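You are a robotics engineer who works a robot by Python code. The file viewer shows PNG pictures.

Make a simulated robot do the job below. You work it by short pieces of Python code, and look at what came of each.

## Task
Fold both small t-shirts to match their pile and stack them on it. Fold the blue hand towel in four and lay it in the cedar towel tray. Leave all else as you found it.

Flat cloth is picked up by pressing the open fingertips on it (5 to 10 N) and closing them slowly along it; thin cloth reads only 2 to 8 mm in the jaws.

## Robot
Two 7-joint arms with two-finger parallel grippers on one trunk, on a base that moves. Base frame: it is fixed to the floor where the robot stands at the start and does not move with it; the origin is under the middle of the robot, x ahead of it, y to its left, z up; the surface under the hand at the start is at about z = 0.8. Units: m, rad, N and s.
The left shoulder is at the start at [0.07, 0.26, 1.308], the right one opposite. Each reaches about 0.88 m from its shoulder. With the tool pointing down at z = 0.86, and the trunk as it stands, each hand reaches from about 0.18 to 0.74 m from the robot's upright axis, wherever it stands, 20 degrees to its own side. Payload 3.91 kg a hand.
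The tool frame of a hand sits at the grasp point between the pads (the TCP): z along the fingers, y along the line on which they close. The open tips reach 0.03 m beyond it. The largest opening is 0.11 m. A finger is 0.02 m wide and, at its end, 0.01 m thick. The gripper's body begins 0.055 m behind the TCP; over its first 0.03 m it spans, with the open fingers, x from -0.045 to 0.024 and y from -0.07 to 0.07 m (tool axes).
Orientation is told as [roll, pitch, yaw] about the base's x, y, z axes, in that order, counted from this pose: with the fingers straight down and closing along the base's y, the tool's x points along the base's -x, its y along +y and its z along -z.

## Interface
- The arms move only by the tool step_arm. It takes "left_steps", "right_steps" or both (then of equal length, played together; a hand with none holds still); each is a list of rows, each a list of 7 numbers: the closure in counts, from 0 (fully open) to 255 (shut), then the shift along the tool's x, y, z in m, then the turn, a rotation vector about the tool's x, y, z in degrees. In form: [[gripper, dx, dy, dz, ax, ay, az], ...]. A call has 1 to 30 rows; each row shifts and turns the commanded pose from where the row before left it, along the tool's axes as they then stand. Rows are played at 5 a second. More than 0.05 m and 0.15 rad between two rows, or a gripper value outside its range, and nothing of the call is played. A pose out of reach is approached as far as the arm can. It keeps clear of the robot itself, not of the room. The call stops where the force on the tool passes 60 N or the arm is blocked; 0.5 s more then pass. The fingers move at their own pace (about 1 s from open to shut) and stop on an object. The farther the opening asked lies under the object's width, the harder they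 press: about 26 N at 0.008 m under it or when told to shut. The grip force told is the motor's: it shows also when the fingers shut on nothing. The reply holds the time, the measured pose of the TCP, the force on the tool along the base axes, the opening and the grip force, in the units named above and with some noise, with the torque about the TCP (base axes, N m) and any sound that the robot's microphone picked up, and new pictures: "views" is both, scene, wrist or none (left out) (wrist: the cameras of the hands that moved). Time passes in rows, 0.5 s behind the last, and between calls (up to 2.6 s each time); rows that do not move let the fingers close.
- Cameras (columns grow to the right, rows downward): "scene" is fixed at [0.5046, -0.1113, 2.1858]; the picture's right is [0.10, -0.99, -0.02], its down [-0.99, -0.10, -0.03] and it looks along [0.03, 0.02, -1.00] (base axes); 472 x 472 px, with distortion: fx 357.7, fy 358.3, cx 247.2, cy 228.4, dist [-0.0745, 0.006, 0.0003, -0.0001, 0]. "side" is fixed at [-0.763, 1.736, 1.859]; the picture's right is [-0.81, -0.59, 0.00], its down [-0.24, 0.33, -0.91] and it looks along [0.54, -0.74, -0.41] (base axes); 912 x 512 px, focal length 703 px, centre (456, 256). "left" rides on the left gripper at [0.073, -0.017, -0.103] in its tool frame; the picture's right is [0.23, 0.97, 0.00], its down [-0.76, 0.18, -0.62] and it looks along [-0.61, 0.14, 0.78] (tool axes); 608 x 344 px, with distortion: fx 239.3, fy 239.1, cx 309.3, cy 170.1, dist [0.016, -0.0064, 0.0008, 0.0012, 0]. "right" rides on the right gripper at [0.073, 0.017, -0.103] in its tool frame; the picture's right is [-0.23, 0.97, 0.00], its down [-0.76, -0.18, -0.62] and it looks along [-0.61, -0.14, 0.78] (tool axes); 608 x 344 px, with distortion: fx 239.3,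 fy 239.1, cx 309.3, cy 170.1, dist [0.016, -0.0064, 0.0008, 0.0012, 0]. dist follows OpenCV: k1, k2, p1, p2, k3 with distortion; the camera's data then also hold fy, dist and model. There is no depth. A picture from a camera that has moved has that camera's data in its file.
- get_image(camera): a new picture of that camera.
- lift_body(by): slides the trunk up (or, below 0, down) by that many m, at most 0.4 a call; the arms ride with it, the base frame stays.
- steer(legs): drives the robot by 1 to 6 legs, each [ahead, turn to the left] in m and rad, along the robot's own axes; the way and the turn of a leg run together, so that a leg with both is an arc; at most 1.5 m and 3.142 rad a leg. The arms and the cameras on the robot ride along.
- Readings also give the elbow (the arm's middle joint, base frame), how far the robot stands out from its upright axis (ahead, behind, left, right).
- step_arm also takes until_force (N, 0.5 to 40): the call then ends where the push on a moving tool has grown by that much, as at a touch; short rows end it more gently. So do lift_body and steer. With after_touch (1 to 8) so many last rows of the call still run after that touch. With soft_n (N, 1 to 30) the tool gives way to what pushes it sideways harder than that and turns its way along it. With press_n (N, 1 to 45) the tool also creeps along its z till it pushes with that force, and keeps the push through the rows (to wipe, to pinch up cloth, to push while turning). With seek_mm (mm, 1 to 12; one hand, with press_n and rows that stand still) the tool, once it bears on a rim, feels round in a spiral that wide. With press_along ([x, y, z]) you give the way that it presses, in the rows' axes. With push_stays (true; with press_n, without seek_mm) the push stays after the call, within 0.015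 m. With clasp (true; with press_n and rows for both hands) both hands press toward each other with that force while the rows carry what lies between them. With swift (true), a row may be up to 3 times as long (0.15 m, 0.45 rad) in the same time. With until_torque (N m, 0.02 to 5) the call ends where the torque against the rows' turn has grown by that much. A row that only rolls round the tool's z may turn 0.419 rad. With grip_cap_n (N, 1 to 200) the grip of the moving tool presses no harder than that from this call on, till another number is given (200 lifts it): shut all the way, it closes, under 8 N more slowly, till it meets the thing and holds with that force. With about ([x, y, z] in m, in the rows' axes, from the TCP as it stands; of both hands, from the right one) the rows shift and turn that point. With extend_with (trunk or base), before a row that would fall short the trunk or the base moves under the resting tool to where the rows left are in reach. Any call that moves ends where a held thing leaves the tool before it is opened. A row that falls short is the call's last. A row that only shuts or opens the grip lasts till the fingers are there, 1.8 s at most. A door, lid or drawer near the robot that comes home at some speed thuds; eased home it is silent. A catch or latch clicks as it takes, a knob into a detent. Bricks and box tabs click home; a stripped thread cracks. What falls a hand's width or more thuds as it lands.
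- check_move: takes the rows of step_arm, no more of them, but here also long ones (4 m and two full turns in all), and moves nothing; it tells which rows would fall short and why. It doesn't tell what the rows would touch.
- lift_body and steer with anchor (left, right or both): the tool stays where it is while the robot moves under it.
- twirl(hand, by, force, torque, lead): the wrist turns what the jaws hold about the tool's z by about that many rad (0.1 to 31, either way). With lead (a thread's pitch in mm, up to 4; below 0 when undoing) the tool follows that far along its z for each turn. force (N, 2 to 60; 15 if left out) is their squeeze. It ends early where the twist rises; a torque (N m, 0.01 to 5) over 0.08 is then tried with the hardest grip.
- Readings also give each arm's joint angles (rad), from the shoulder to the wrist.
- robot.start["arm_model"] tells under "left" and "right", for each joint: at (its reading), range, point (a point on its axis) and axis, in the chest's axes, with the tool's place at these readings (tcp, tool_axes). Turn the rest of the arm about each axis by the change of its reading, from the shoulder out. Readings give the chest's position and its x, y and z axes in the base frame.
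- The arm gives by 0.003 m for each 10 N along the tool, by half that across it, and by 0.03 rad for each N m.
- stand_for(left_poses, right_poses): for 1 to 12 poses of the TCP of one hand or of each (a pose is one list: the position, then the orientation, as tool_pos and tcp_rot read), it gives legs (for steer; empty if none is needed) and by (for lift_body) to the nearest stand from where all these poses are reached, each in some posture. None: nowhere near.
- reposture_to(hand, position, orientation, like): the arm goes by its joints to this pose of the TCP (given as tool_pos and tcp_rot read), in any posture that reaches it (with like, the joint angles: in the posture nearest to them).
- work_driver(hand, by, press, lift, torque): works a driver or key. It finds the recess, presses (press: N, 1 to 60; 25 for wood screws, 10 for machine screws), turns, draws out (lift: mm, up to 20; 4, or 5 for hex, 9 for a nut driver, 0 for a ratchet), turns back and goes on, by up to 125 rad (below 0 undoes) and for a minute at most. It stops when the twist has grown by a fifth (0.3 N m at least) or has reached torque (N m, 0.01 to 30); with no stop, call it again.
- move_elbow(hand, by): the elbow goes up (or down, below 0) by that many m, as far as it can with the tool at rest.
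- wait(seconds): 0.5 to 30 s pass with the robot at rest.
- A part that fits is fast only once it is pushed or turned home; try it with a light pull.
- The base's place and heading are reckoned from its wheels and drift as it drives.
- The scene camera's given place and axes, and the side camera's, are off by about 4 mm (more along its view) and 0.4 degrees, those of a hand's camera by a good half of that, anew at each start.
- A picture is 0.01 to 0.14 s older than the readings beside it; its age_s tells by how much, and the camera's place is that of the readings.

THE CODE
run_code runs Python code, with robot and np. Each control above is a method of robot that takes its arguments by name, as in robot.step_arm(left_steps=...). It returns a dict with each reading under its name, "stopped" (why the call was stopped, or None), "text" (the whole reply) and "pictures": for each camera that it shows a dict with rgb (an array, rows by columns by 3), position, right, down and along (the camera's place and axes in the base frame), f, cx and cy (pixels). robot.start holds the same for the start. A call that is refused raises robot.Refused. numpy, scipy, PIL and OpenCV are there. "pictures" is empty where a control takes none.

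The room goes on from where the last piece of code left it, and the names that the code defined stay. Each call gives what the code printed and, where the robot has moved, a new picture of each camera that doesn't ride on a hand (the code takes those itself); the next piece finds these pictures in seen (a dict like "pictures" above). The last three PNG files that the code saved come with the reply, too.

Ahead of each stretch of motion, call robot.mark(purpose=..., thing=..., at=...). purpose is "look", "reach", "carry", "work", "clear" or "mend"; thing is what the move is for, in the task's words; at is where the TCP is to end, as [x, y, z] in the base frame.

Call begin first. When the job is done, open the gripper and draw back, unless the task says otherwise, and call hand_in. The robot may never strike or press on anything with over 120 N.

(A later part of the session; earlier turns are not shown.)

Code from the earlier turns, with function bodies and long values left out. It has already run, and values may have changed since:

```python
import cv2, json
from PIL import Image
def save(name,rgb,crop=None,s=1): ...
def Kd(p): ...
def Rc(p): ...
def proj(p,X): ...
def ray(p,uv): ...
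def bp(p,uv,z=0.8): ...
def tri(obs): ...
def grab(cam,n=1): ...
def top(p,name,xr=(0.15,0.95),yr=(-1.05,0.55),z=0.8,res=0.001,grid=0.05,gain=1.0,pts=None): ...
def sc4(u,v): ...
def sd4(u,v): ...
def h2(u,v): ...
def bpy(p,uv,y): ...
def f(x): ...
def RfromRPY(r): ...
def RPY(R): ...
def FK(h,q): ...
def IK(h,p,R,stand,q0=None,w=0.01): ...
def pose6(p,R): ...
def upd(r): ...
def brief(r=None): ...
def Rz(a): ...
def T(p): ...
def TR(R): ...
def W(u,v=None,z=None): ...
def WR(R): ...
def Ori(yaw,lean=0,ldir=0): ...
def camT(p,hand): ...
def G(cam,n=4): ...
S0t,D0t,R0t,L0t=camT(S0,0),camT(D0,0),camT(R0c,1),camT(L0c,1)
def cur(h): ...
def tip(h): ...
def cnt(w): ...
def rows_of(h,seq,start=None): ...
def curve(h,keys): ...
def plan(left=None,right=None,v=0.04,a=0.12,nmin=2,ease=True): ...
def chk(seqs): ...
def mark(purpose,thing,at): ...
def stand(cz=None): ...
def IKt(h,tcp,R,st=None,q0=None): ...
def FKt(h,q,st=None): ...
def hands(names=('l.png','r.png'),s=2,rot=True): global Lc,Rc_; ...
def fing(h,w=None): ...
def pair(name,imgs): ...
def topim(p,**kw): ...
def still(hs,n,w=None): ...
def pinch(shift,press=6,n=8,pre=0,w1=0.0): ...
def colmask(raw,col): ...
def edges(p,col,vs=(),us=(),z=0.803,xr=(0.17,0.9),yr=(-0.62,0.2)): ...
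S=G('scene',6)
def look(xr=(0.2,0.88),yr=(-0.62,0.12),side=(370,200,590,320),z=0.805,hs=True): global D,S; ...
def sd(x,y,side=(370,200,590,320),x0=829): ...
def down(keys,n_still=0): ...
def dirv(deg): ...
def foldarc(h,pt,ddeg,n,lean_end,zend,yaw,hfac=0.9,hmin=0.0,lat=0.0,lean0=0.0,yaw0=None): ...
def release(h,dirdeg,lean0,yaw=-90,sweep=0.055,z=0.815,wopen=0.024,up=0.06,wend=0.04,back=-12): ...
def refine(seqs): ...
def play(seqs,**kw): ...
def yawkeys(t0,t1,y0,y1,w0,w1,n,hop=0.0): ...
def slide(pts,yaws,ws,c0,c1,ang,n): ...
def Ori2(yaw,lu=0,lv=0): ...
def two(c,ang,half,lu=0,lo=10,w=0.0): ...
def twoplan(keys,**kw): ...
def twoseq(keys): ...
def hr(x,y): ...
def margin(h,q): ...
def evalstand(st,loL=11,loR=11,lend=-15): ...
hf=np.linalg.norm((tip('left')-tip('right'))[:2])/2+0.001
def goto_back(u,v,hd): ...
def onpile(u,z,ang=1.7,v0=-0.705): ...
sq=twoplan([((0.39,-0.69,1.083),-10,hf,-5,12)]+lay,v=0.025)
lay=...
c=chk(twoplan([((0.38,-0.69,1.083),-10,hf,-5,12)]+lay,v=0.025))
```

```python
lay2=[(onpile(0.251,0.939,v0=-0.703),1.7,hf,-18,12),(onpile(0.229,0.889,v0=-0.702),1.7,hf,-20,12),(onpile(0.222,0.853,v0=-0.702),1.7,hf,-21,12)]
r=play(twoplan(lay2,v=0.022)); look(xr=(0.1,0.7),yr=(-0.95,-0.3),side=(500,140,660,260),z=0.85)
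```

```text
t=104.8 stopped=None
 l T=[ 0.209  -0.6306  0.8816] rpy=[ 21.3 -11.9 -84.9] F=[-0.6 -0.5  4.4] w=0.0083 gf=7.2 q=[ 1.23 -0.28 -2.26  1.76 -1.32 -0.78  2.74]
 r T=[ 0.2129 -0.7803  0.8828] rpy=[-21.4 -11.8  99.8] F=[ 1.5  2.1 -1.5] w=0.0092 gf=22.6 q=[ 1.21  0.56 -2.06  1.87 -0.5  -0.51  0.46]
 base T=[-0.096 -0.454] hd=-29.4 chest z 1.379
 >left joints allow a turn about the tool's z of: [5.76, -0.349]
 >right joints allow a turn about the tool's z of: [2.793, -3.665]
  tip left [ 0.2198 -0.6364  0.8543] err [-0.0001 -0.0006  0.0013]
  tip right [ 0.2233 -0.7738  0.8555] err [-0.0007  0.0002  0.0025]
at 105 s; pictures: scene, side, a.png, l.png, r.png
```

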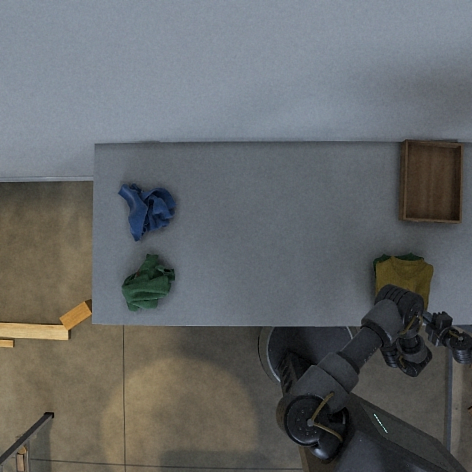

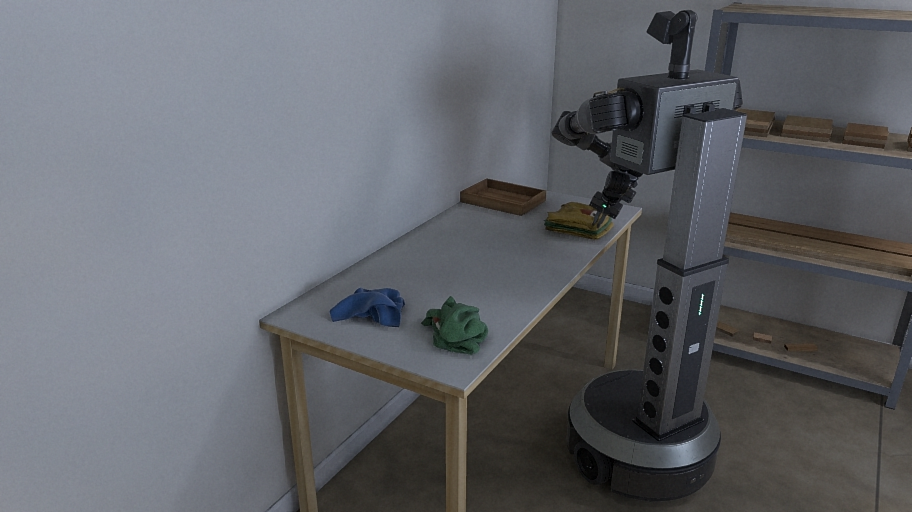

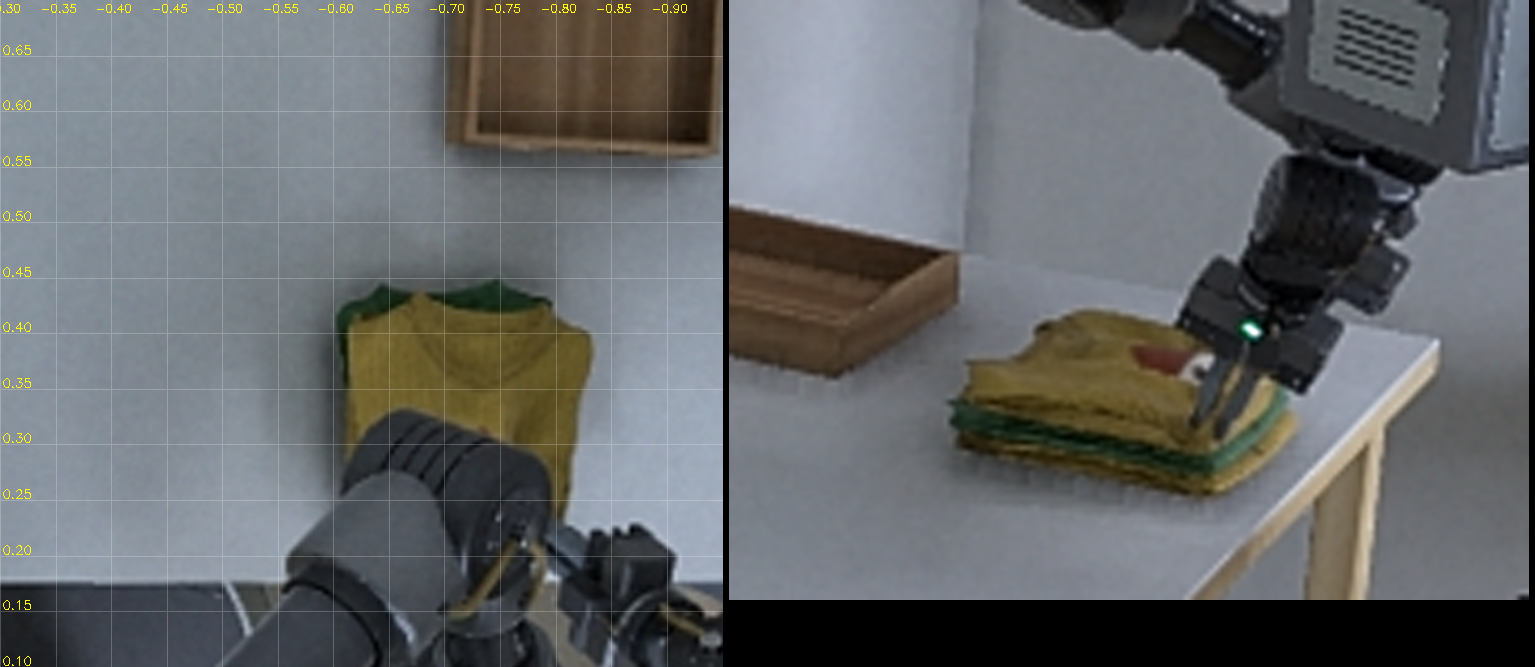

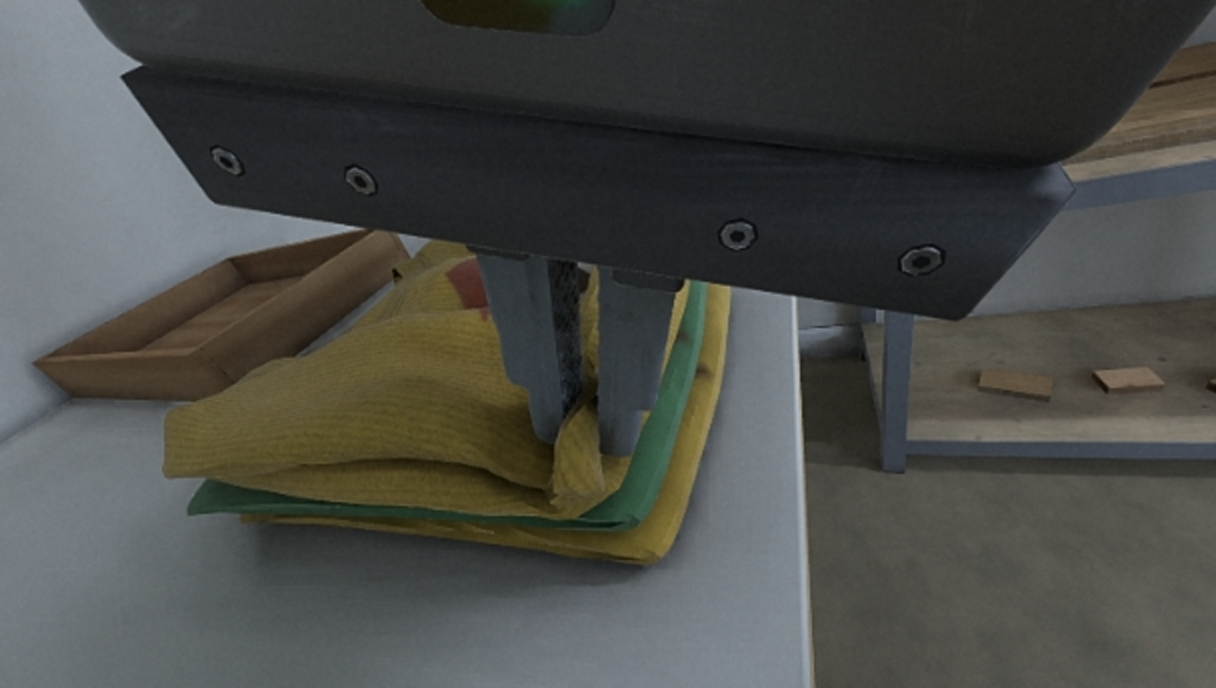

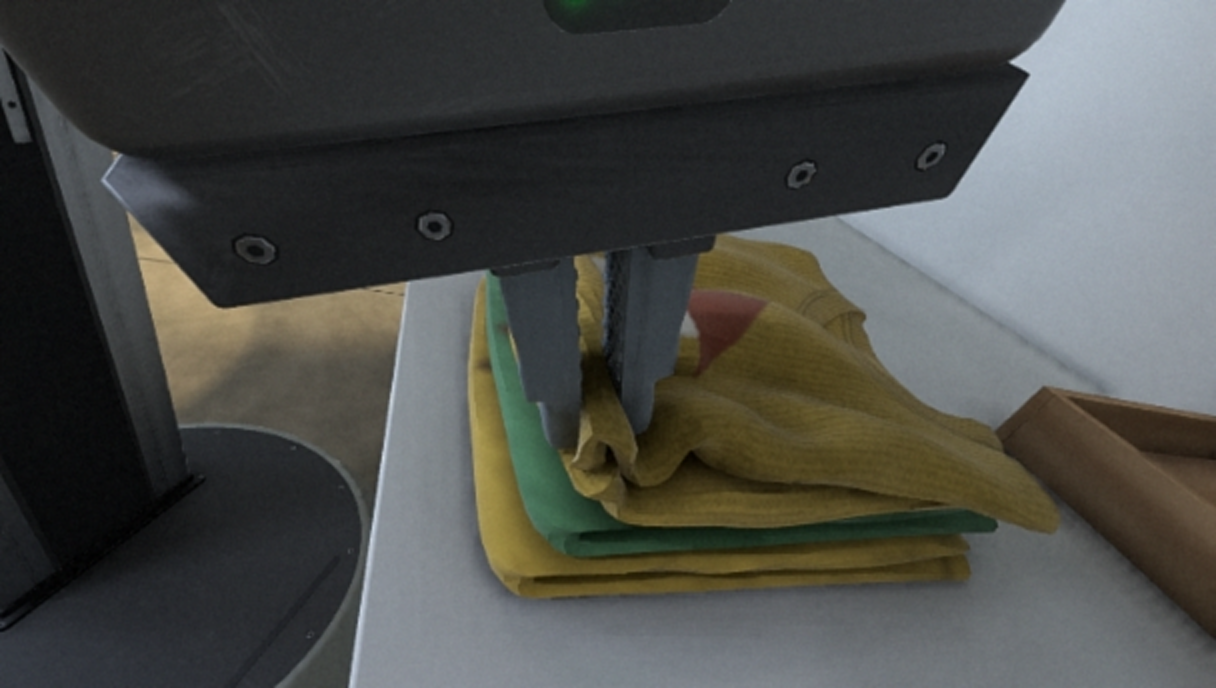

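```python
ks=[]
for u,z,w,lu in [(0.221,0.859,0.016,-17),(0.217,0.864,0.026,-11),(0.211,0.867,0.03,-4),(0.202,0.868,0.03,2),(0.192,0.868,0.03,6),(0.184,0.871,0.03,7),(0.185,0.89,0.03,5),(0.20,0.915,0.03,2),(0.225,0.93,0.03,0)]:
    ks.append((onpile(u,z,v0=-0.702),1.7,hf,lu,12,w))
sq=twoseq(ks); c=chk(sq)
if 'every row' in c['text']:
    mark('clear','yellow t-shirt',sq['left'][-1][0]+[0,0,0.03]); r=play(sq); look(xr=(0.1,0.7),yr=(-0.95,-0.3),side=(500,140,660,260),z=0.865)
```

```text
9 rows; check: every row is in reach
t=107.6 stopped=None
 l T=[ 0.2237 -0.6293  0.957 ] rpy=[ -0.2 -11.7 -82.5] F=[-0.4  0.5  0.1] w=0.0308 gf=0.1 q=[ 1.38  0.04 -1.98  1.97 -1.11 -0.49  2.4 ]
 r T=[ 0.2287 -0.7799  0.9575] rpy=[  0.3 -11.8  97.5] F=[ 2.1  0.8 -6.3] w=0.0302 gf=0.1 q=[ 1.44  0.39 -1.98  1.79 -0.99 -0.07  0.81]
 base T=[-0.096 -0.454] hd=-29.4 chest z 1.379
 >left joints allow a turn about the tool's z of: [5.585, -0.698]
 >right joints allow a turn about the tool's z of: [2.269, -4.014]
  tip left [ 0.2238 -0.6354  0.9276] err [ 0.0008  0.0004 -0.0024]
  tip right [ 0.2283 -0.7738  0.9281] err [ 0.0013  0.     -0.0019]
at 108 s; pictures: scene, side, a.png, l.png, r.png
```

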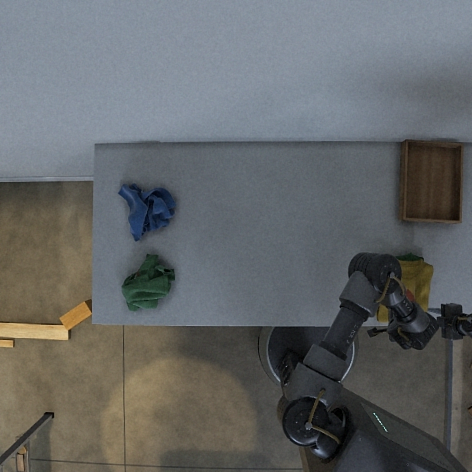

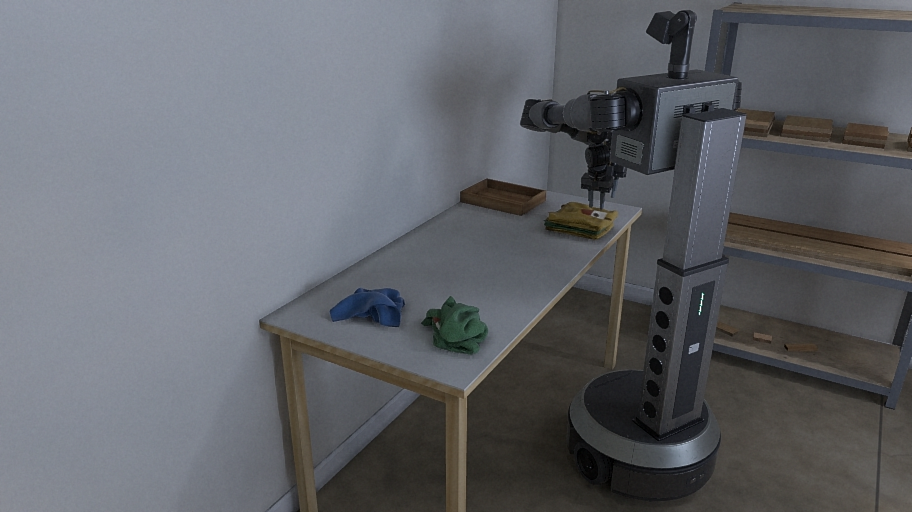

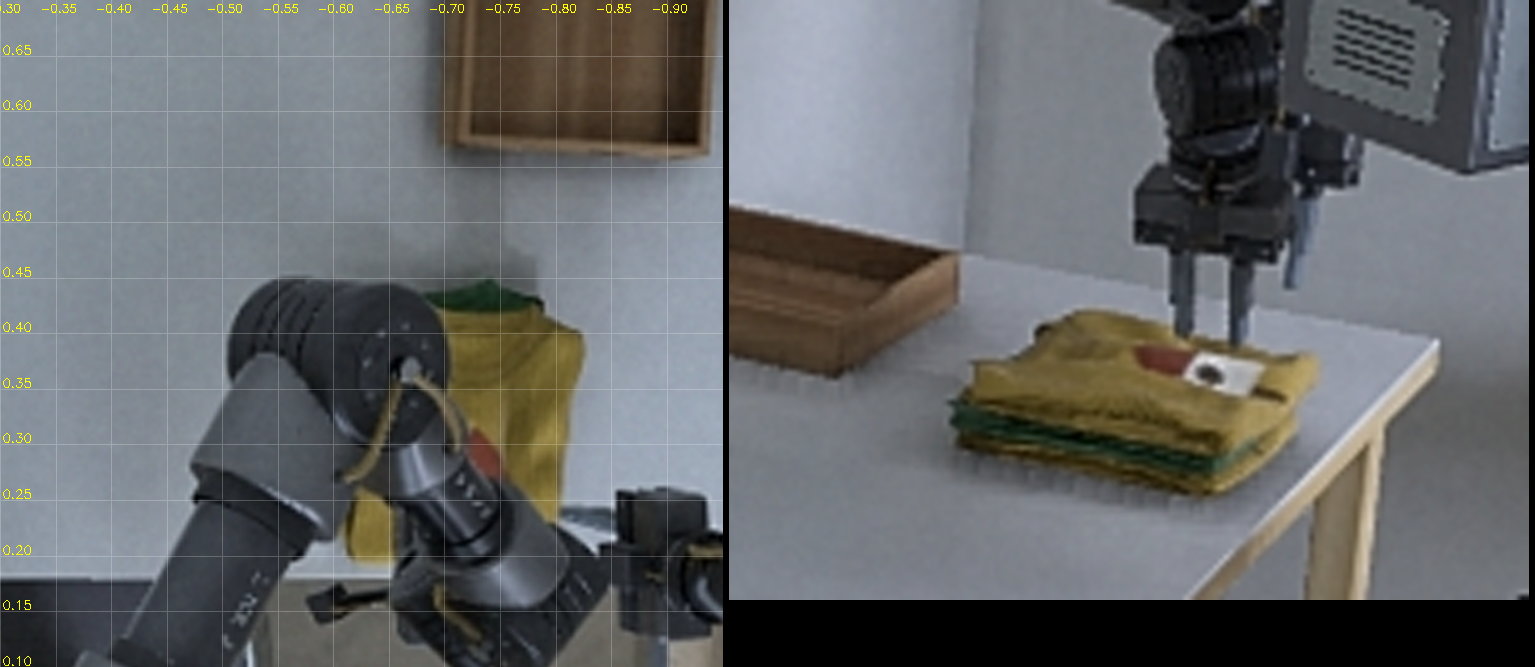

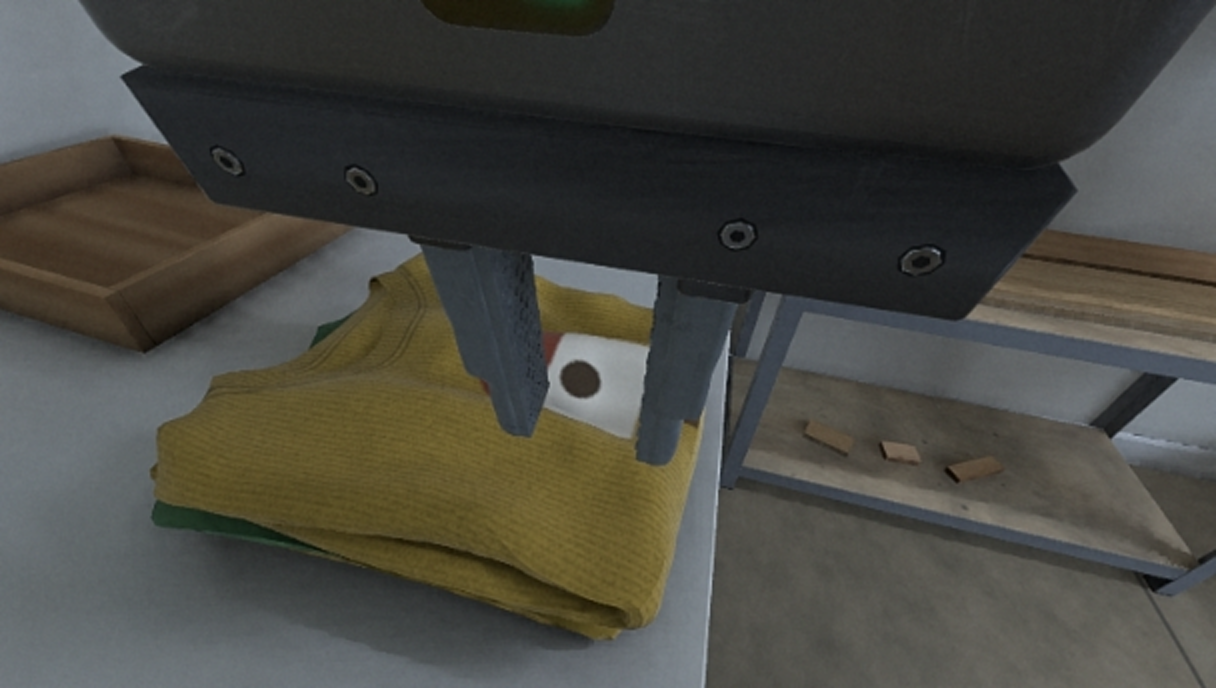

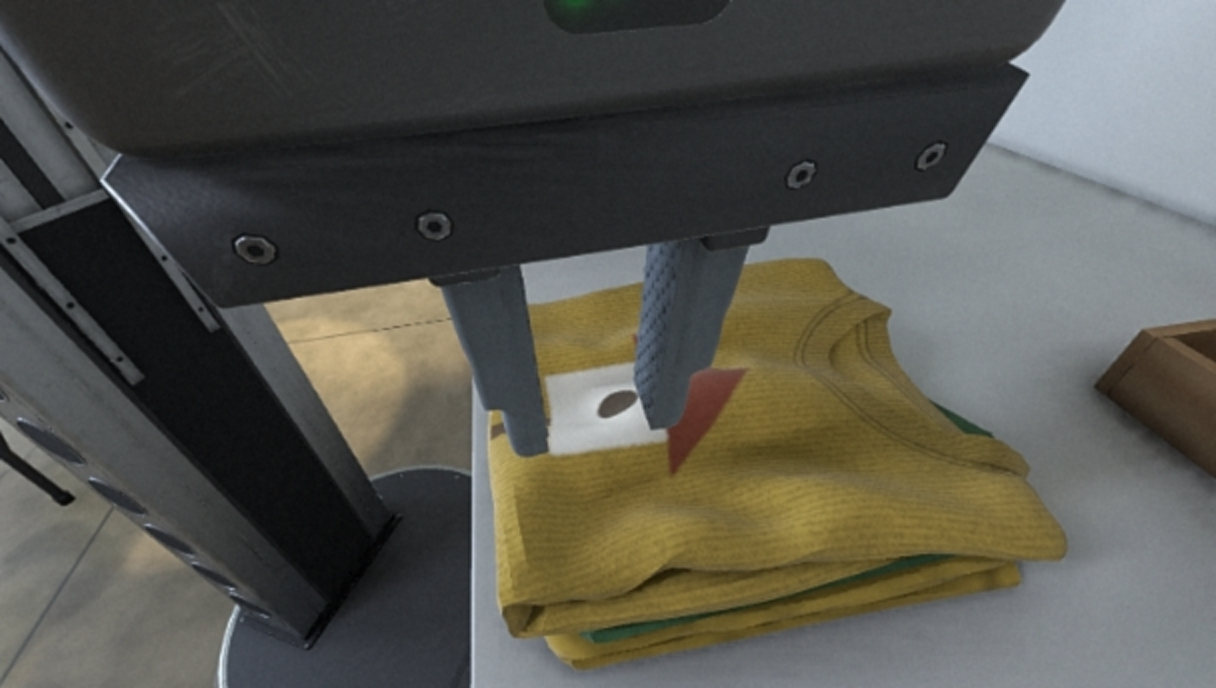

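```python
for n,a,b in (('hole',(580,379),(617,403)),('colL',(213,378),(891,311)),('colR',(371,281),(1029,466)),('shL',(158,428),(823,261)),('green colR',(318,326),(993,434))):
    print(n,[np.round(x,3).tolist() for x in tri([(Lc,hr(*a)),(Rc_,hr(*b))])])
pair('a.png',[topim(c,xr=(0.15,0.5),yr=(-0.86,-0.56),res=0.0005,z=z,gain=g) for c,g,z in((Lc,1.1,0.862),(Rc_,1.1,0.858),(S,1.5,0.865))])
```

```text
hole [[0.248, -0.711, 0.869], [[-0.4, -0.1], [-0.4, 0.2]]]
colL [[0.435, -0.665, 0.858], [[-0.1, -0.0], [-0.0, 0.0]]]
colR [[0.422, -0.779, 0.853], [[0.4, 0.4], [0.8, -0.5]]]
shL [[0.41, -0.622, 0.874], [[-0.5, -0.3], [-0.3, 0.3]]]
green colR [[0.447, -0.746, 0.83], [[0.2, 0.1], [0.2, -0.2]]]
at 108 s; pictures: a.png
```

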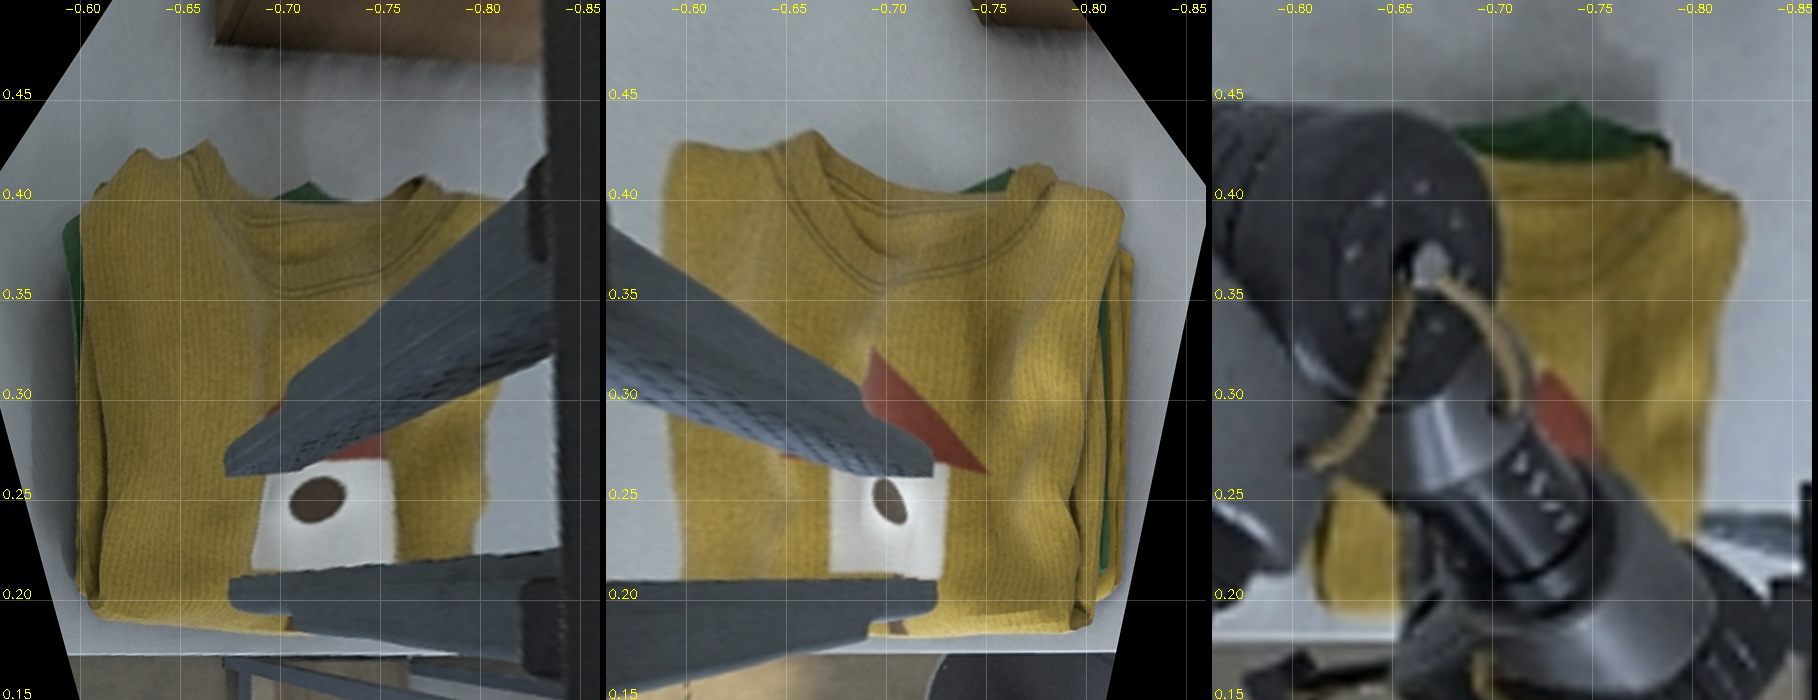

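```python
ks=[((0.27,-0.706,0.922),-1,0.064,0,13,0.08),((0.305,-0.708,0.895),-2,0.062,0,13,0.11),((0.307,-0.708,0.862),-2,0.062,0,13,0.11)]
sq=twoplan(ks,v=0.025); c=chk(sq)
if 'every row' in c['text']:
    mark('work','yellow t-shirt',(0.32,-0.64,0.885)); r=play(sq)
    t0={h:tip(h) for h in('left','right')}; Rr={h:cur(h)[1] for h in t0}; c0=(t0['left']+t0['right'])/2
    sq={h:[(t0[h],Rr[h],0.11)]*4+[(Rz(np.radians(4*s))@(t0[h]-c0)+c0+np.array([0.014,0.006,0])*s,Rz(np.radians(4*s))@Rr[h],0.11) for s in(0.15,0.4,0.7,0.9,1)] for h in t0}
    r=play(sq,press_n=2); look(xr=(0.1,0.7),yr=(-0.95,-0.3),side=(500,140,660,260),z=0.86)
```

```text
7 rows; check: every row is in reach
t=109.5 stopped=None
 l T=[ 0.3101 -0.6395  0.892 ] rpy=[  0.1 -12.9 -86.3] F=[-0.3  0.5  0.6] w=0.1096 gf=0.1 q=[ 1.29  0.18 -2.03  1.66 -0.86 -0.39  1.87]
 r T=[ 0.305  -0.7775  0.891 ] rpy=[  0.  -13.2  93.6] F=[ 1.7  0.8 -5.9] w=0.1100 gf=0.1 q=[ 1.33  0.21 -2.02  1.33 -0.89  0.06  0.66]
 base T=[-0.096 -0.454] hd=-29.4 chest z 1.378
 >left joints allow a turn about the tool's z of: [5.061, -1.396]
 >right joints allow a turn about the tool's z of: [2.618, -4.014]
  tip left [ 0.3099 -0.6462  0.8628] err [ 0.0008 -0.0002  0.0008]
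  tip right [ 0.3052 -0.7707  0.8618] err [ 0.0004 -0.0007 -0.0002]
t=111.7 stopped=None
 l T=[ 0.3184 -0.6342  0.8886] rpy=[  0.3 -13.  -82.4] F=[-0.6  0.1  0.4] w=0.1096 gf=0.0 q=[ 1.28  0.2  -2.02  1.66 -0.86 -0.41  1.91]
 r T=[ 0.322  -0.7686  0.8802] rpy=[  0.2 -13.4  97.2] F=[-1.7 -0.6  1.1] w=0.1100 gf=0.1 q=[ 1.31  0.13 -2.04  1.19 -0.89  0.13  0.57]
 base T=[-0.096 -0.454] hd=-29.4 chest z 1.378
 >left joints allow a turn about the tool's z of: [5.061, -1.222]
 >right joints allow a turn about the tool's z of: [2.967, -3.84]
  tip left [ 0.3188 -0.641   0.8594] err [-0.0008 -0.0008 -0.0034]
  tip right [ 0.3217 -0.7616  0.851 ] err [-0.0019  0.0031 -0.0108]
at 112 s; pictures: scene, side, a.png, l.png, r.png
```

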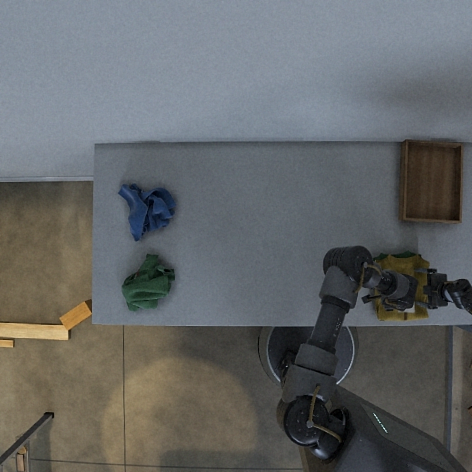

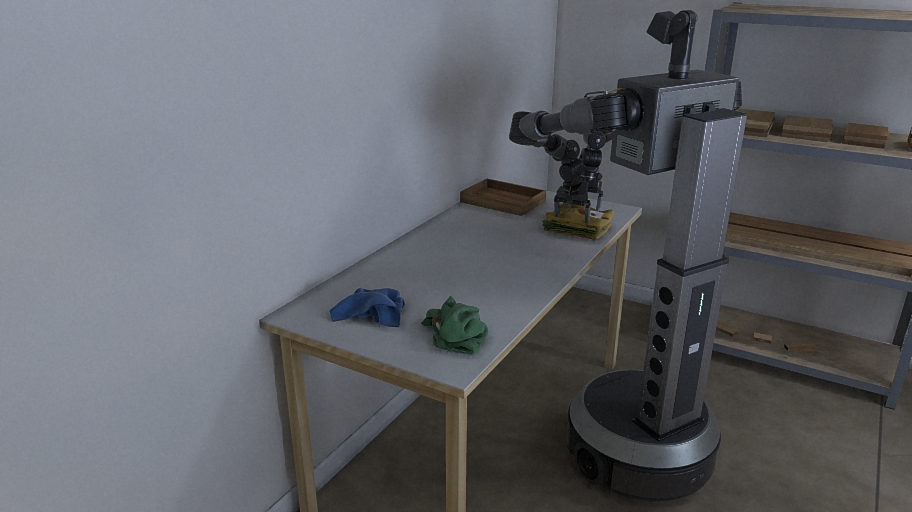

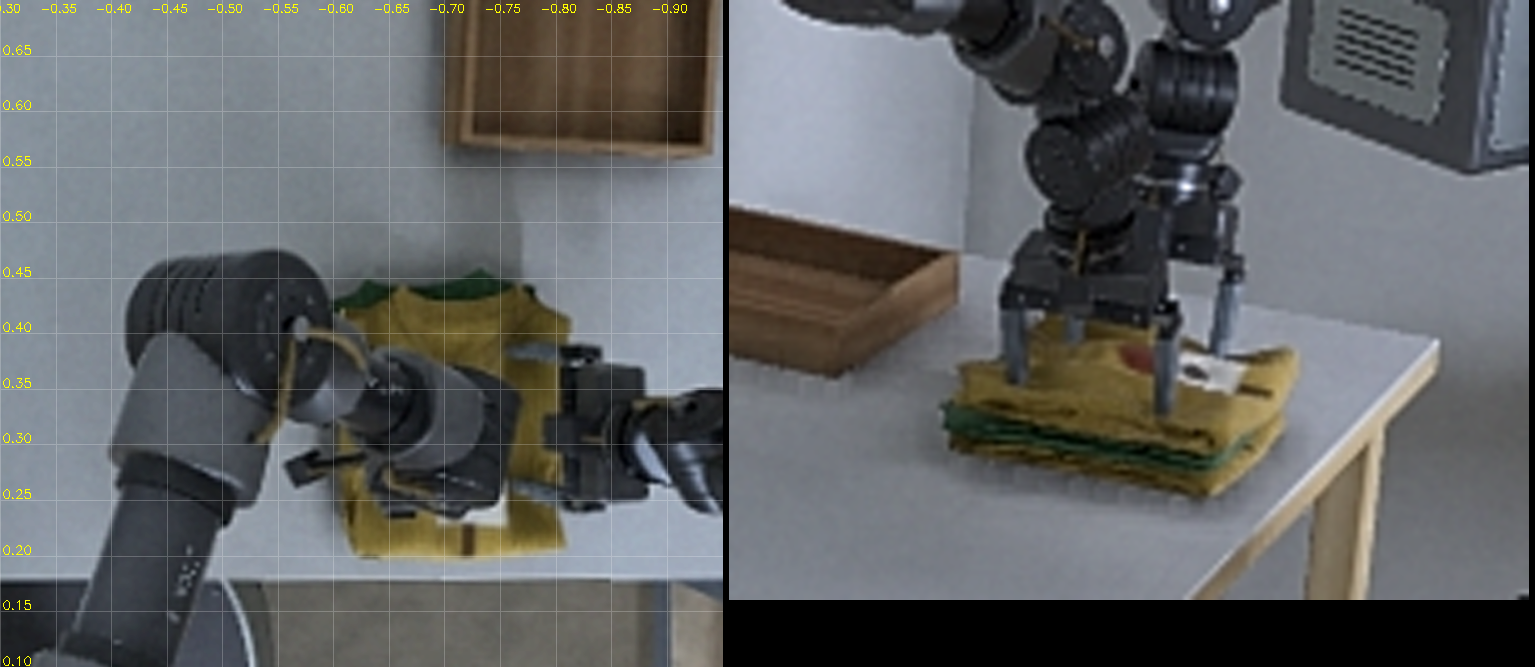

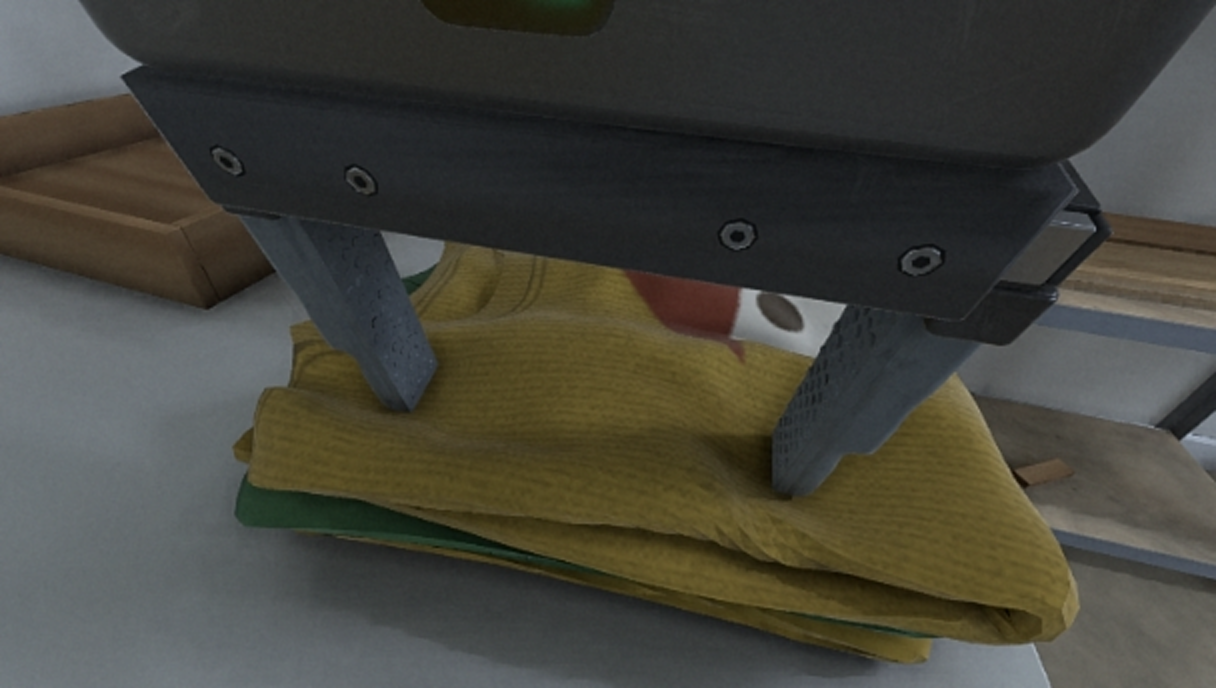

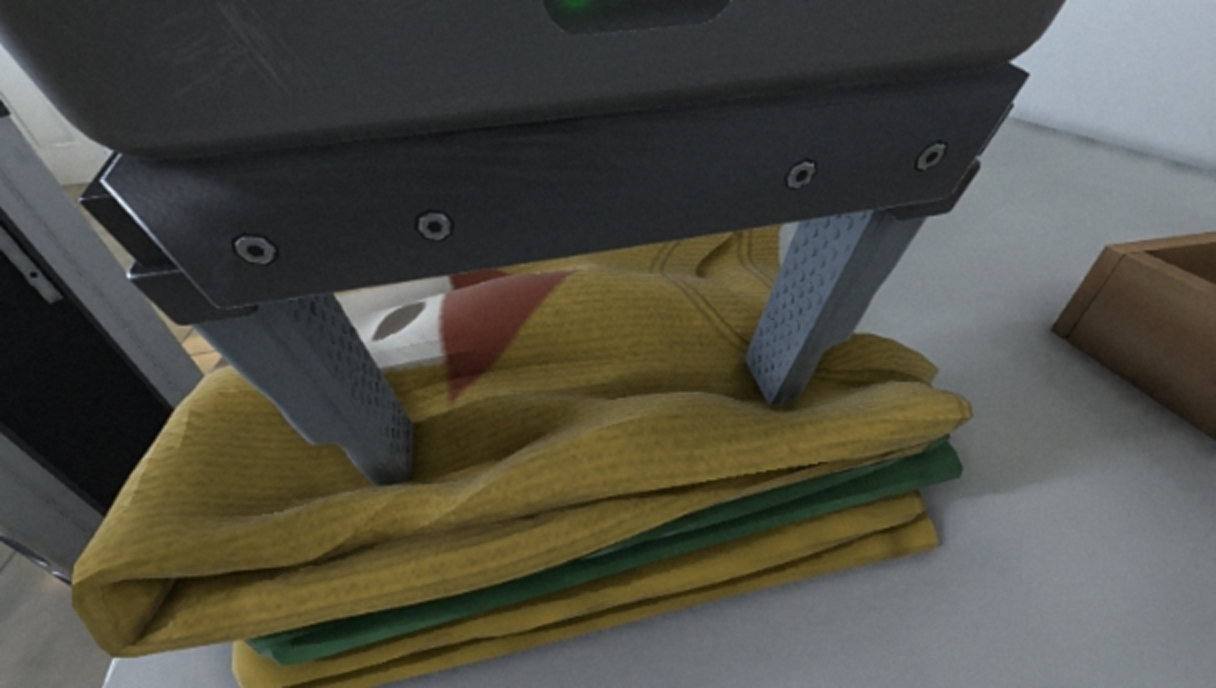

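```python
mark('clear','yellow t-shirt',(0.31,-0.58,1.03))
sq=twoplan([((0.318,-0.701,0.89),1,0.068,0,13,0.11),((0.31,-0.69,0.99),-25,0.12,0,4,0.07)],v=0.04); r=play(sq)
look(xr=(0.1,0.7),yr=(-0.95,-0.3),side=(500,140,660,260),z=0.86)
Lp,Rp=Lc,Rc_
pair('l.png',[topim(c,xr=(0.15,0.5),yr=(-0.86,-0.54),res=0.0005,z=z,gain=g) for c,g,z in((Lc,1.1,0.862),(Rc_,1.1,0.858))])
def goto(u,v,hd=None):
    s=stand(); d=np.array([u-s[0],v-s[1]]); a=np.arctan2(d[1],d[0])
    legs=[[0,float(a-np.radians(s[2]))],[float(np.linalg.norm(d)),0]]
    if hd is not None: legs.append([0,float(np.radians(hd)-a)])
    return legs
legs=goto(0.05,-0.20); print(legs)
mark('reach','green t-shirt',(0.2,0.27,1.02))
r=upd(robot.steer(legs=legs)); brief()
hands(('r.png','b.png'))
```

```text
t=113.7 stopped=None
 l T=[ 0.3627 -0.5789  1.0194] rpy=[-1.000e-01 -4.100e+00 -1.092e+02] F=[-0.2  0.7  0.5] w=0.0695 gf=0.0 q=[ 1.61  0.31 -2.    1.89 -1.09 -0.1   1.62]
 r T=[ 0.2596 -0.8007  1.0175] rpy=[-0.3 -3.8 71. ] F=[ 1.7  0.8 -4.9] w=0.0698 gf=0.1 q=[ 1.54  0.35 -1.88  1.81 -1.19 -0.1   1.36]
 base T=[-0.096 -0.454] hd=-29.4 chest z 1.380
 >left joints allow a turn about the tool's z of: [4.712, -1.396]
 >right joints allow a turn about the tool's z of: [1.571, -4.538]
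  tip left [ 0.3617 -0.5808  0.9895] err [ 0.001   0.0004 -0.0005]
  tip right [ 0.2605 -0.799   0.9876] err [ 0.0012 -0.0002 -0.0024]
[[0, 1.5630638805011556], [0.292876878771797, 0]]
t=120.2 stopped=None
 l T=[0.1821 0.2495 1.0192] rpy=[ -0.1  -4.1 -19.9] F=[-0.6 -0.7  0.1] w=0.0695 gf=0.1 q=[ 1.61  0.31 -2.    1.89 -1.09 -0.1   1.62]
 r T=[0.4021 0.1434 1.0174] rpy=[ -0.3  -3.9 160.3] F=[-1.5  1.7 -5.1] w=0.0698 gf=0.0 q=[ 1.53  0.35 -1.88  1.81 -1.19 -0.1   1.35]
 base T=[ 0.053 -0.205] hd=60.0 chest z 1.380
at 120 s; pictures: scene, side, l.png, r.png, b.png
```

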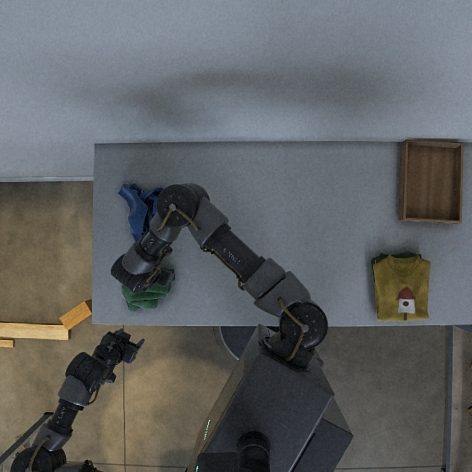

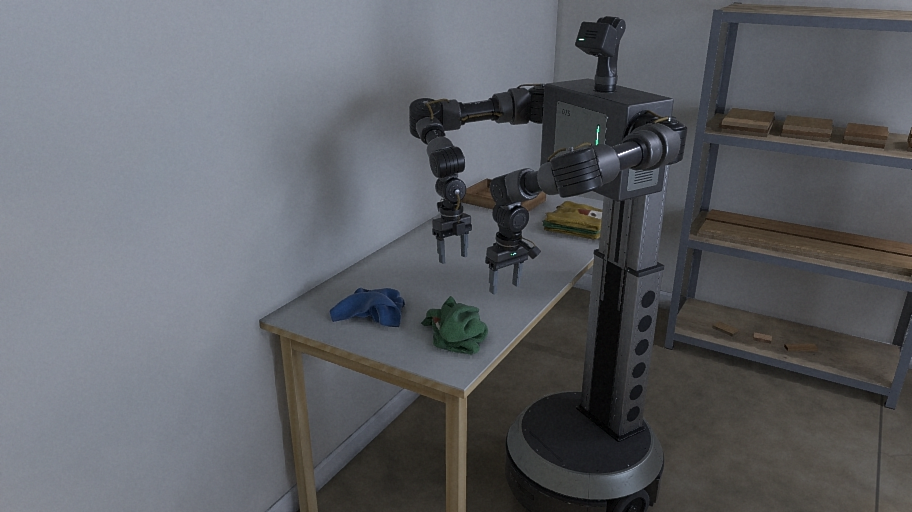

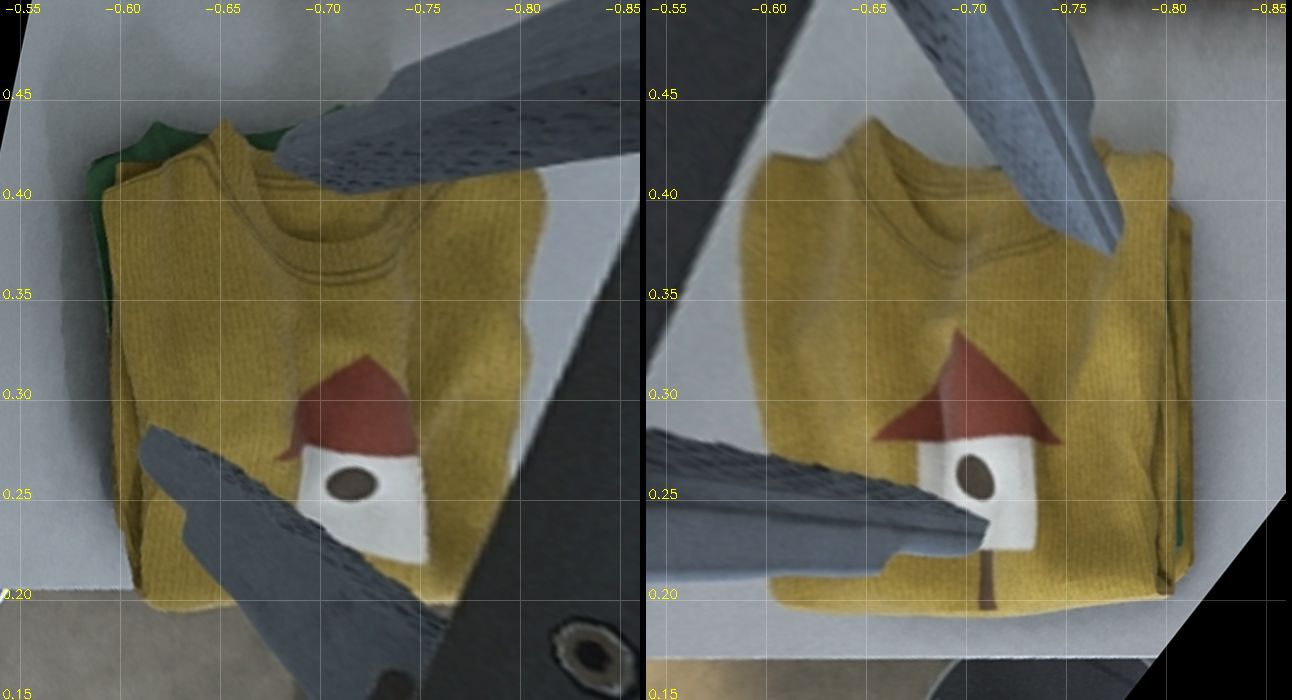

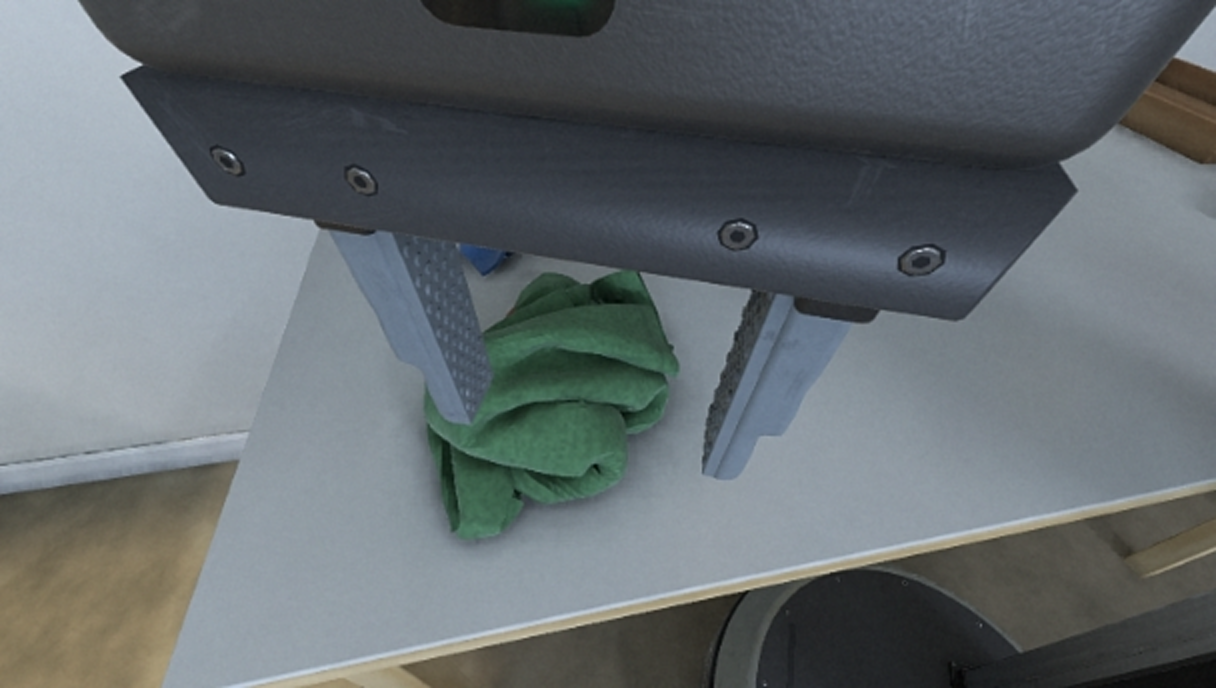

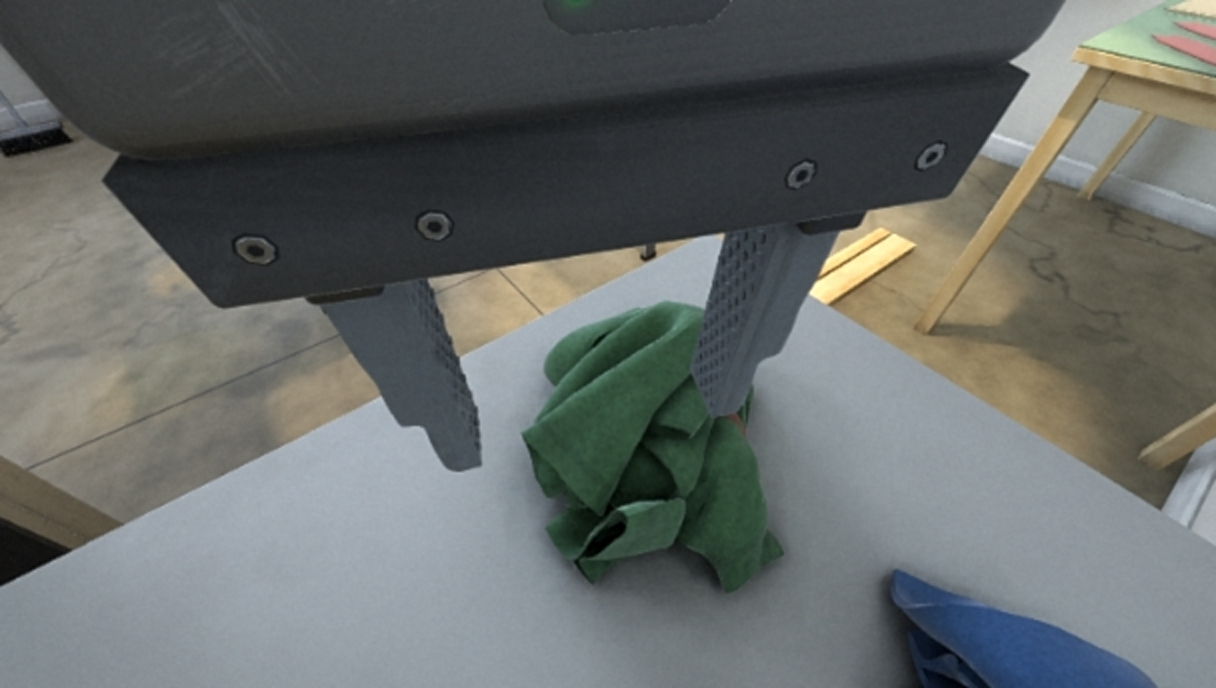

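```python
def zoom(c,box,s,name=None,gain=1.0,gamma=1.0,rot=False):
    """box in pixels of the (optionally 180-degree turned) picture"""
    im=c['rgb'][::-1,::-1] if rot else c['rgb']
    im=im[box[1]:box[3],box[0]:box[2]].astype(np.float32)
    im=cv2.resize(im,None,fx=s,fy=s,interpolation=cv2.INTER_CUBIC)
    im=(np.clip(im*gain/255,0,1)**gamma*255).astype(np.uint8)
    if name: Image.fromarray(im).save(name)
    return im
def unz(x,y,box,s,rot=False):
    u,v=(x+.5)/s-.5+box[0],(y+.5)/s-.5+box[1]
    return (607-u,343-v) if rot else (u,v)
Lc,Rc_,S,D=G('left',12),G('right',12),G('scene',8),G('side',10)
bR=(245,140,405,305); bL=(195,125,355,280); bD=(412,285,498,362)
zoom(Rc_,bR,7,'a.png',gain=1.7,rot=True); zoom(Lc,bL,7,'b.png',gain=1.7,rot=True)
pair('c.png',[zoom(D,bD,10,gain=1.9),zoom(S0t,(115,248,182,318),11,gain=2.3)])
```

```text
at 120 s; pictures: a.png, b.png, c.png
```

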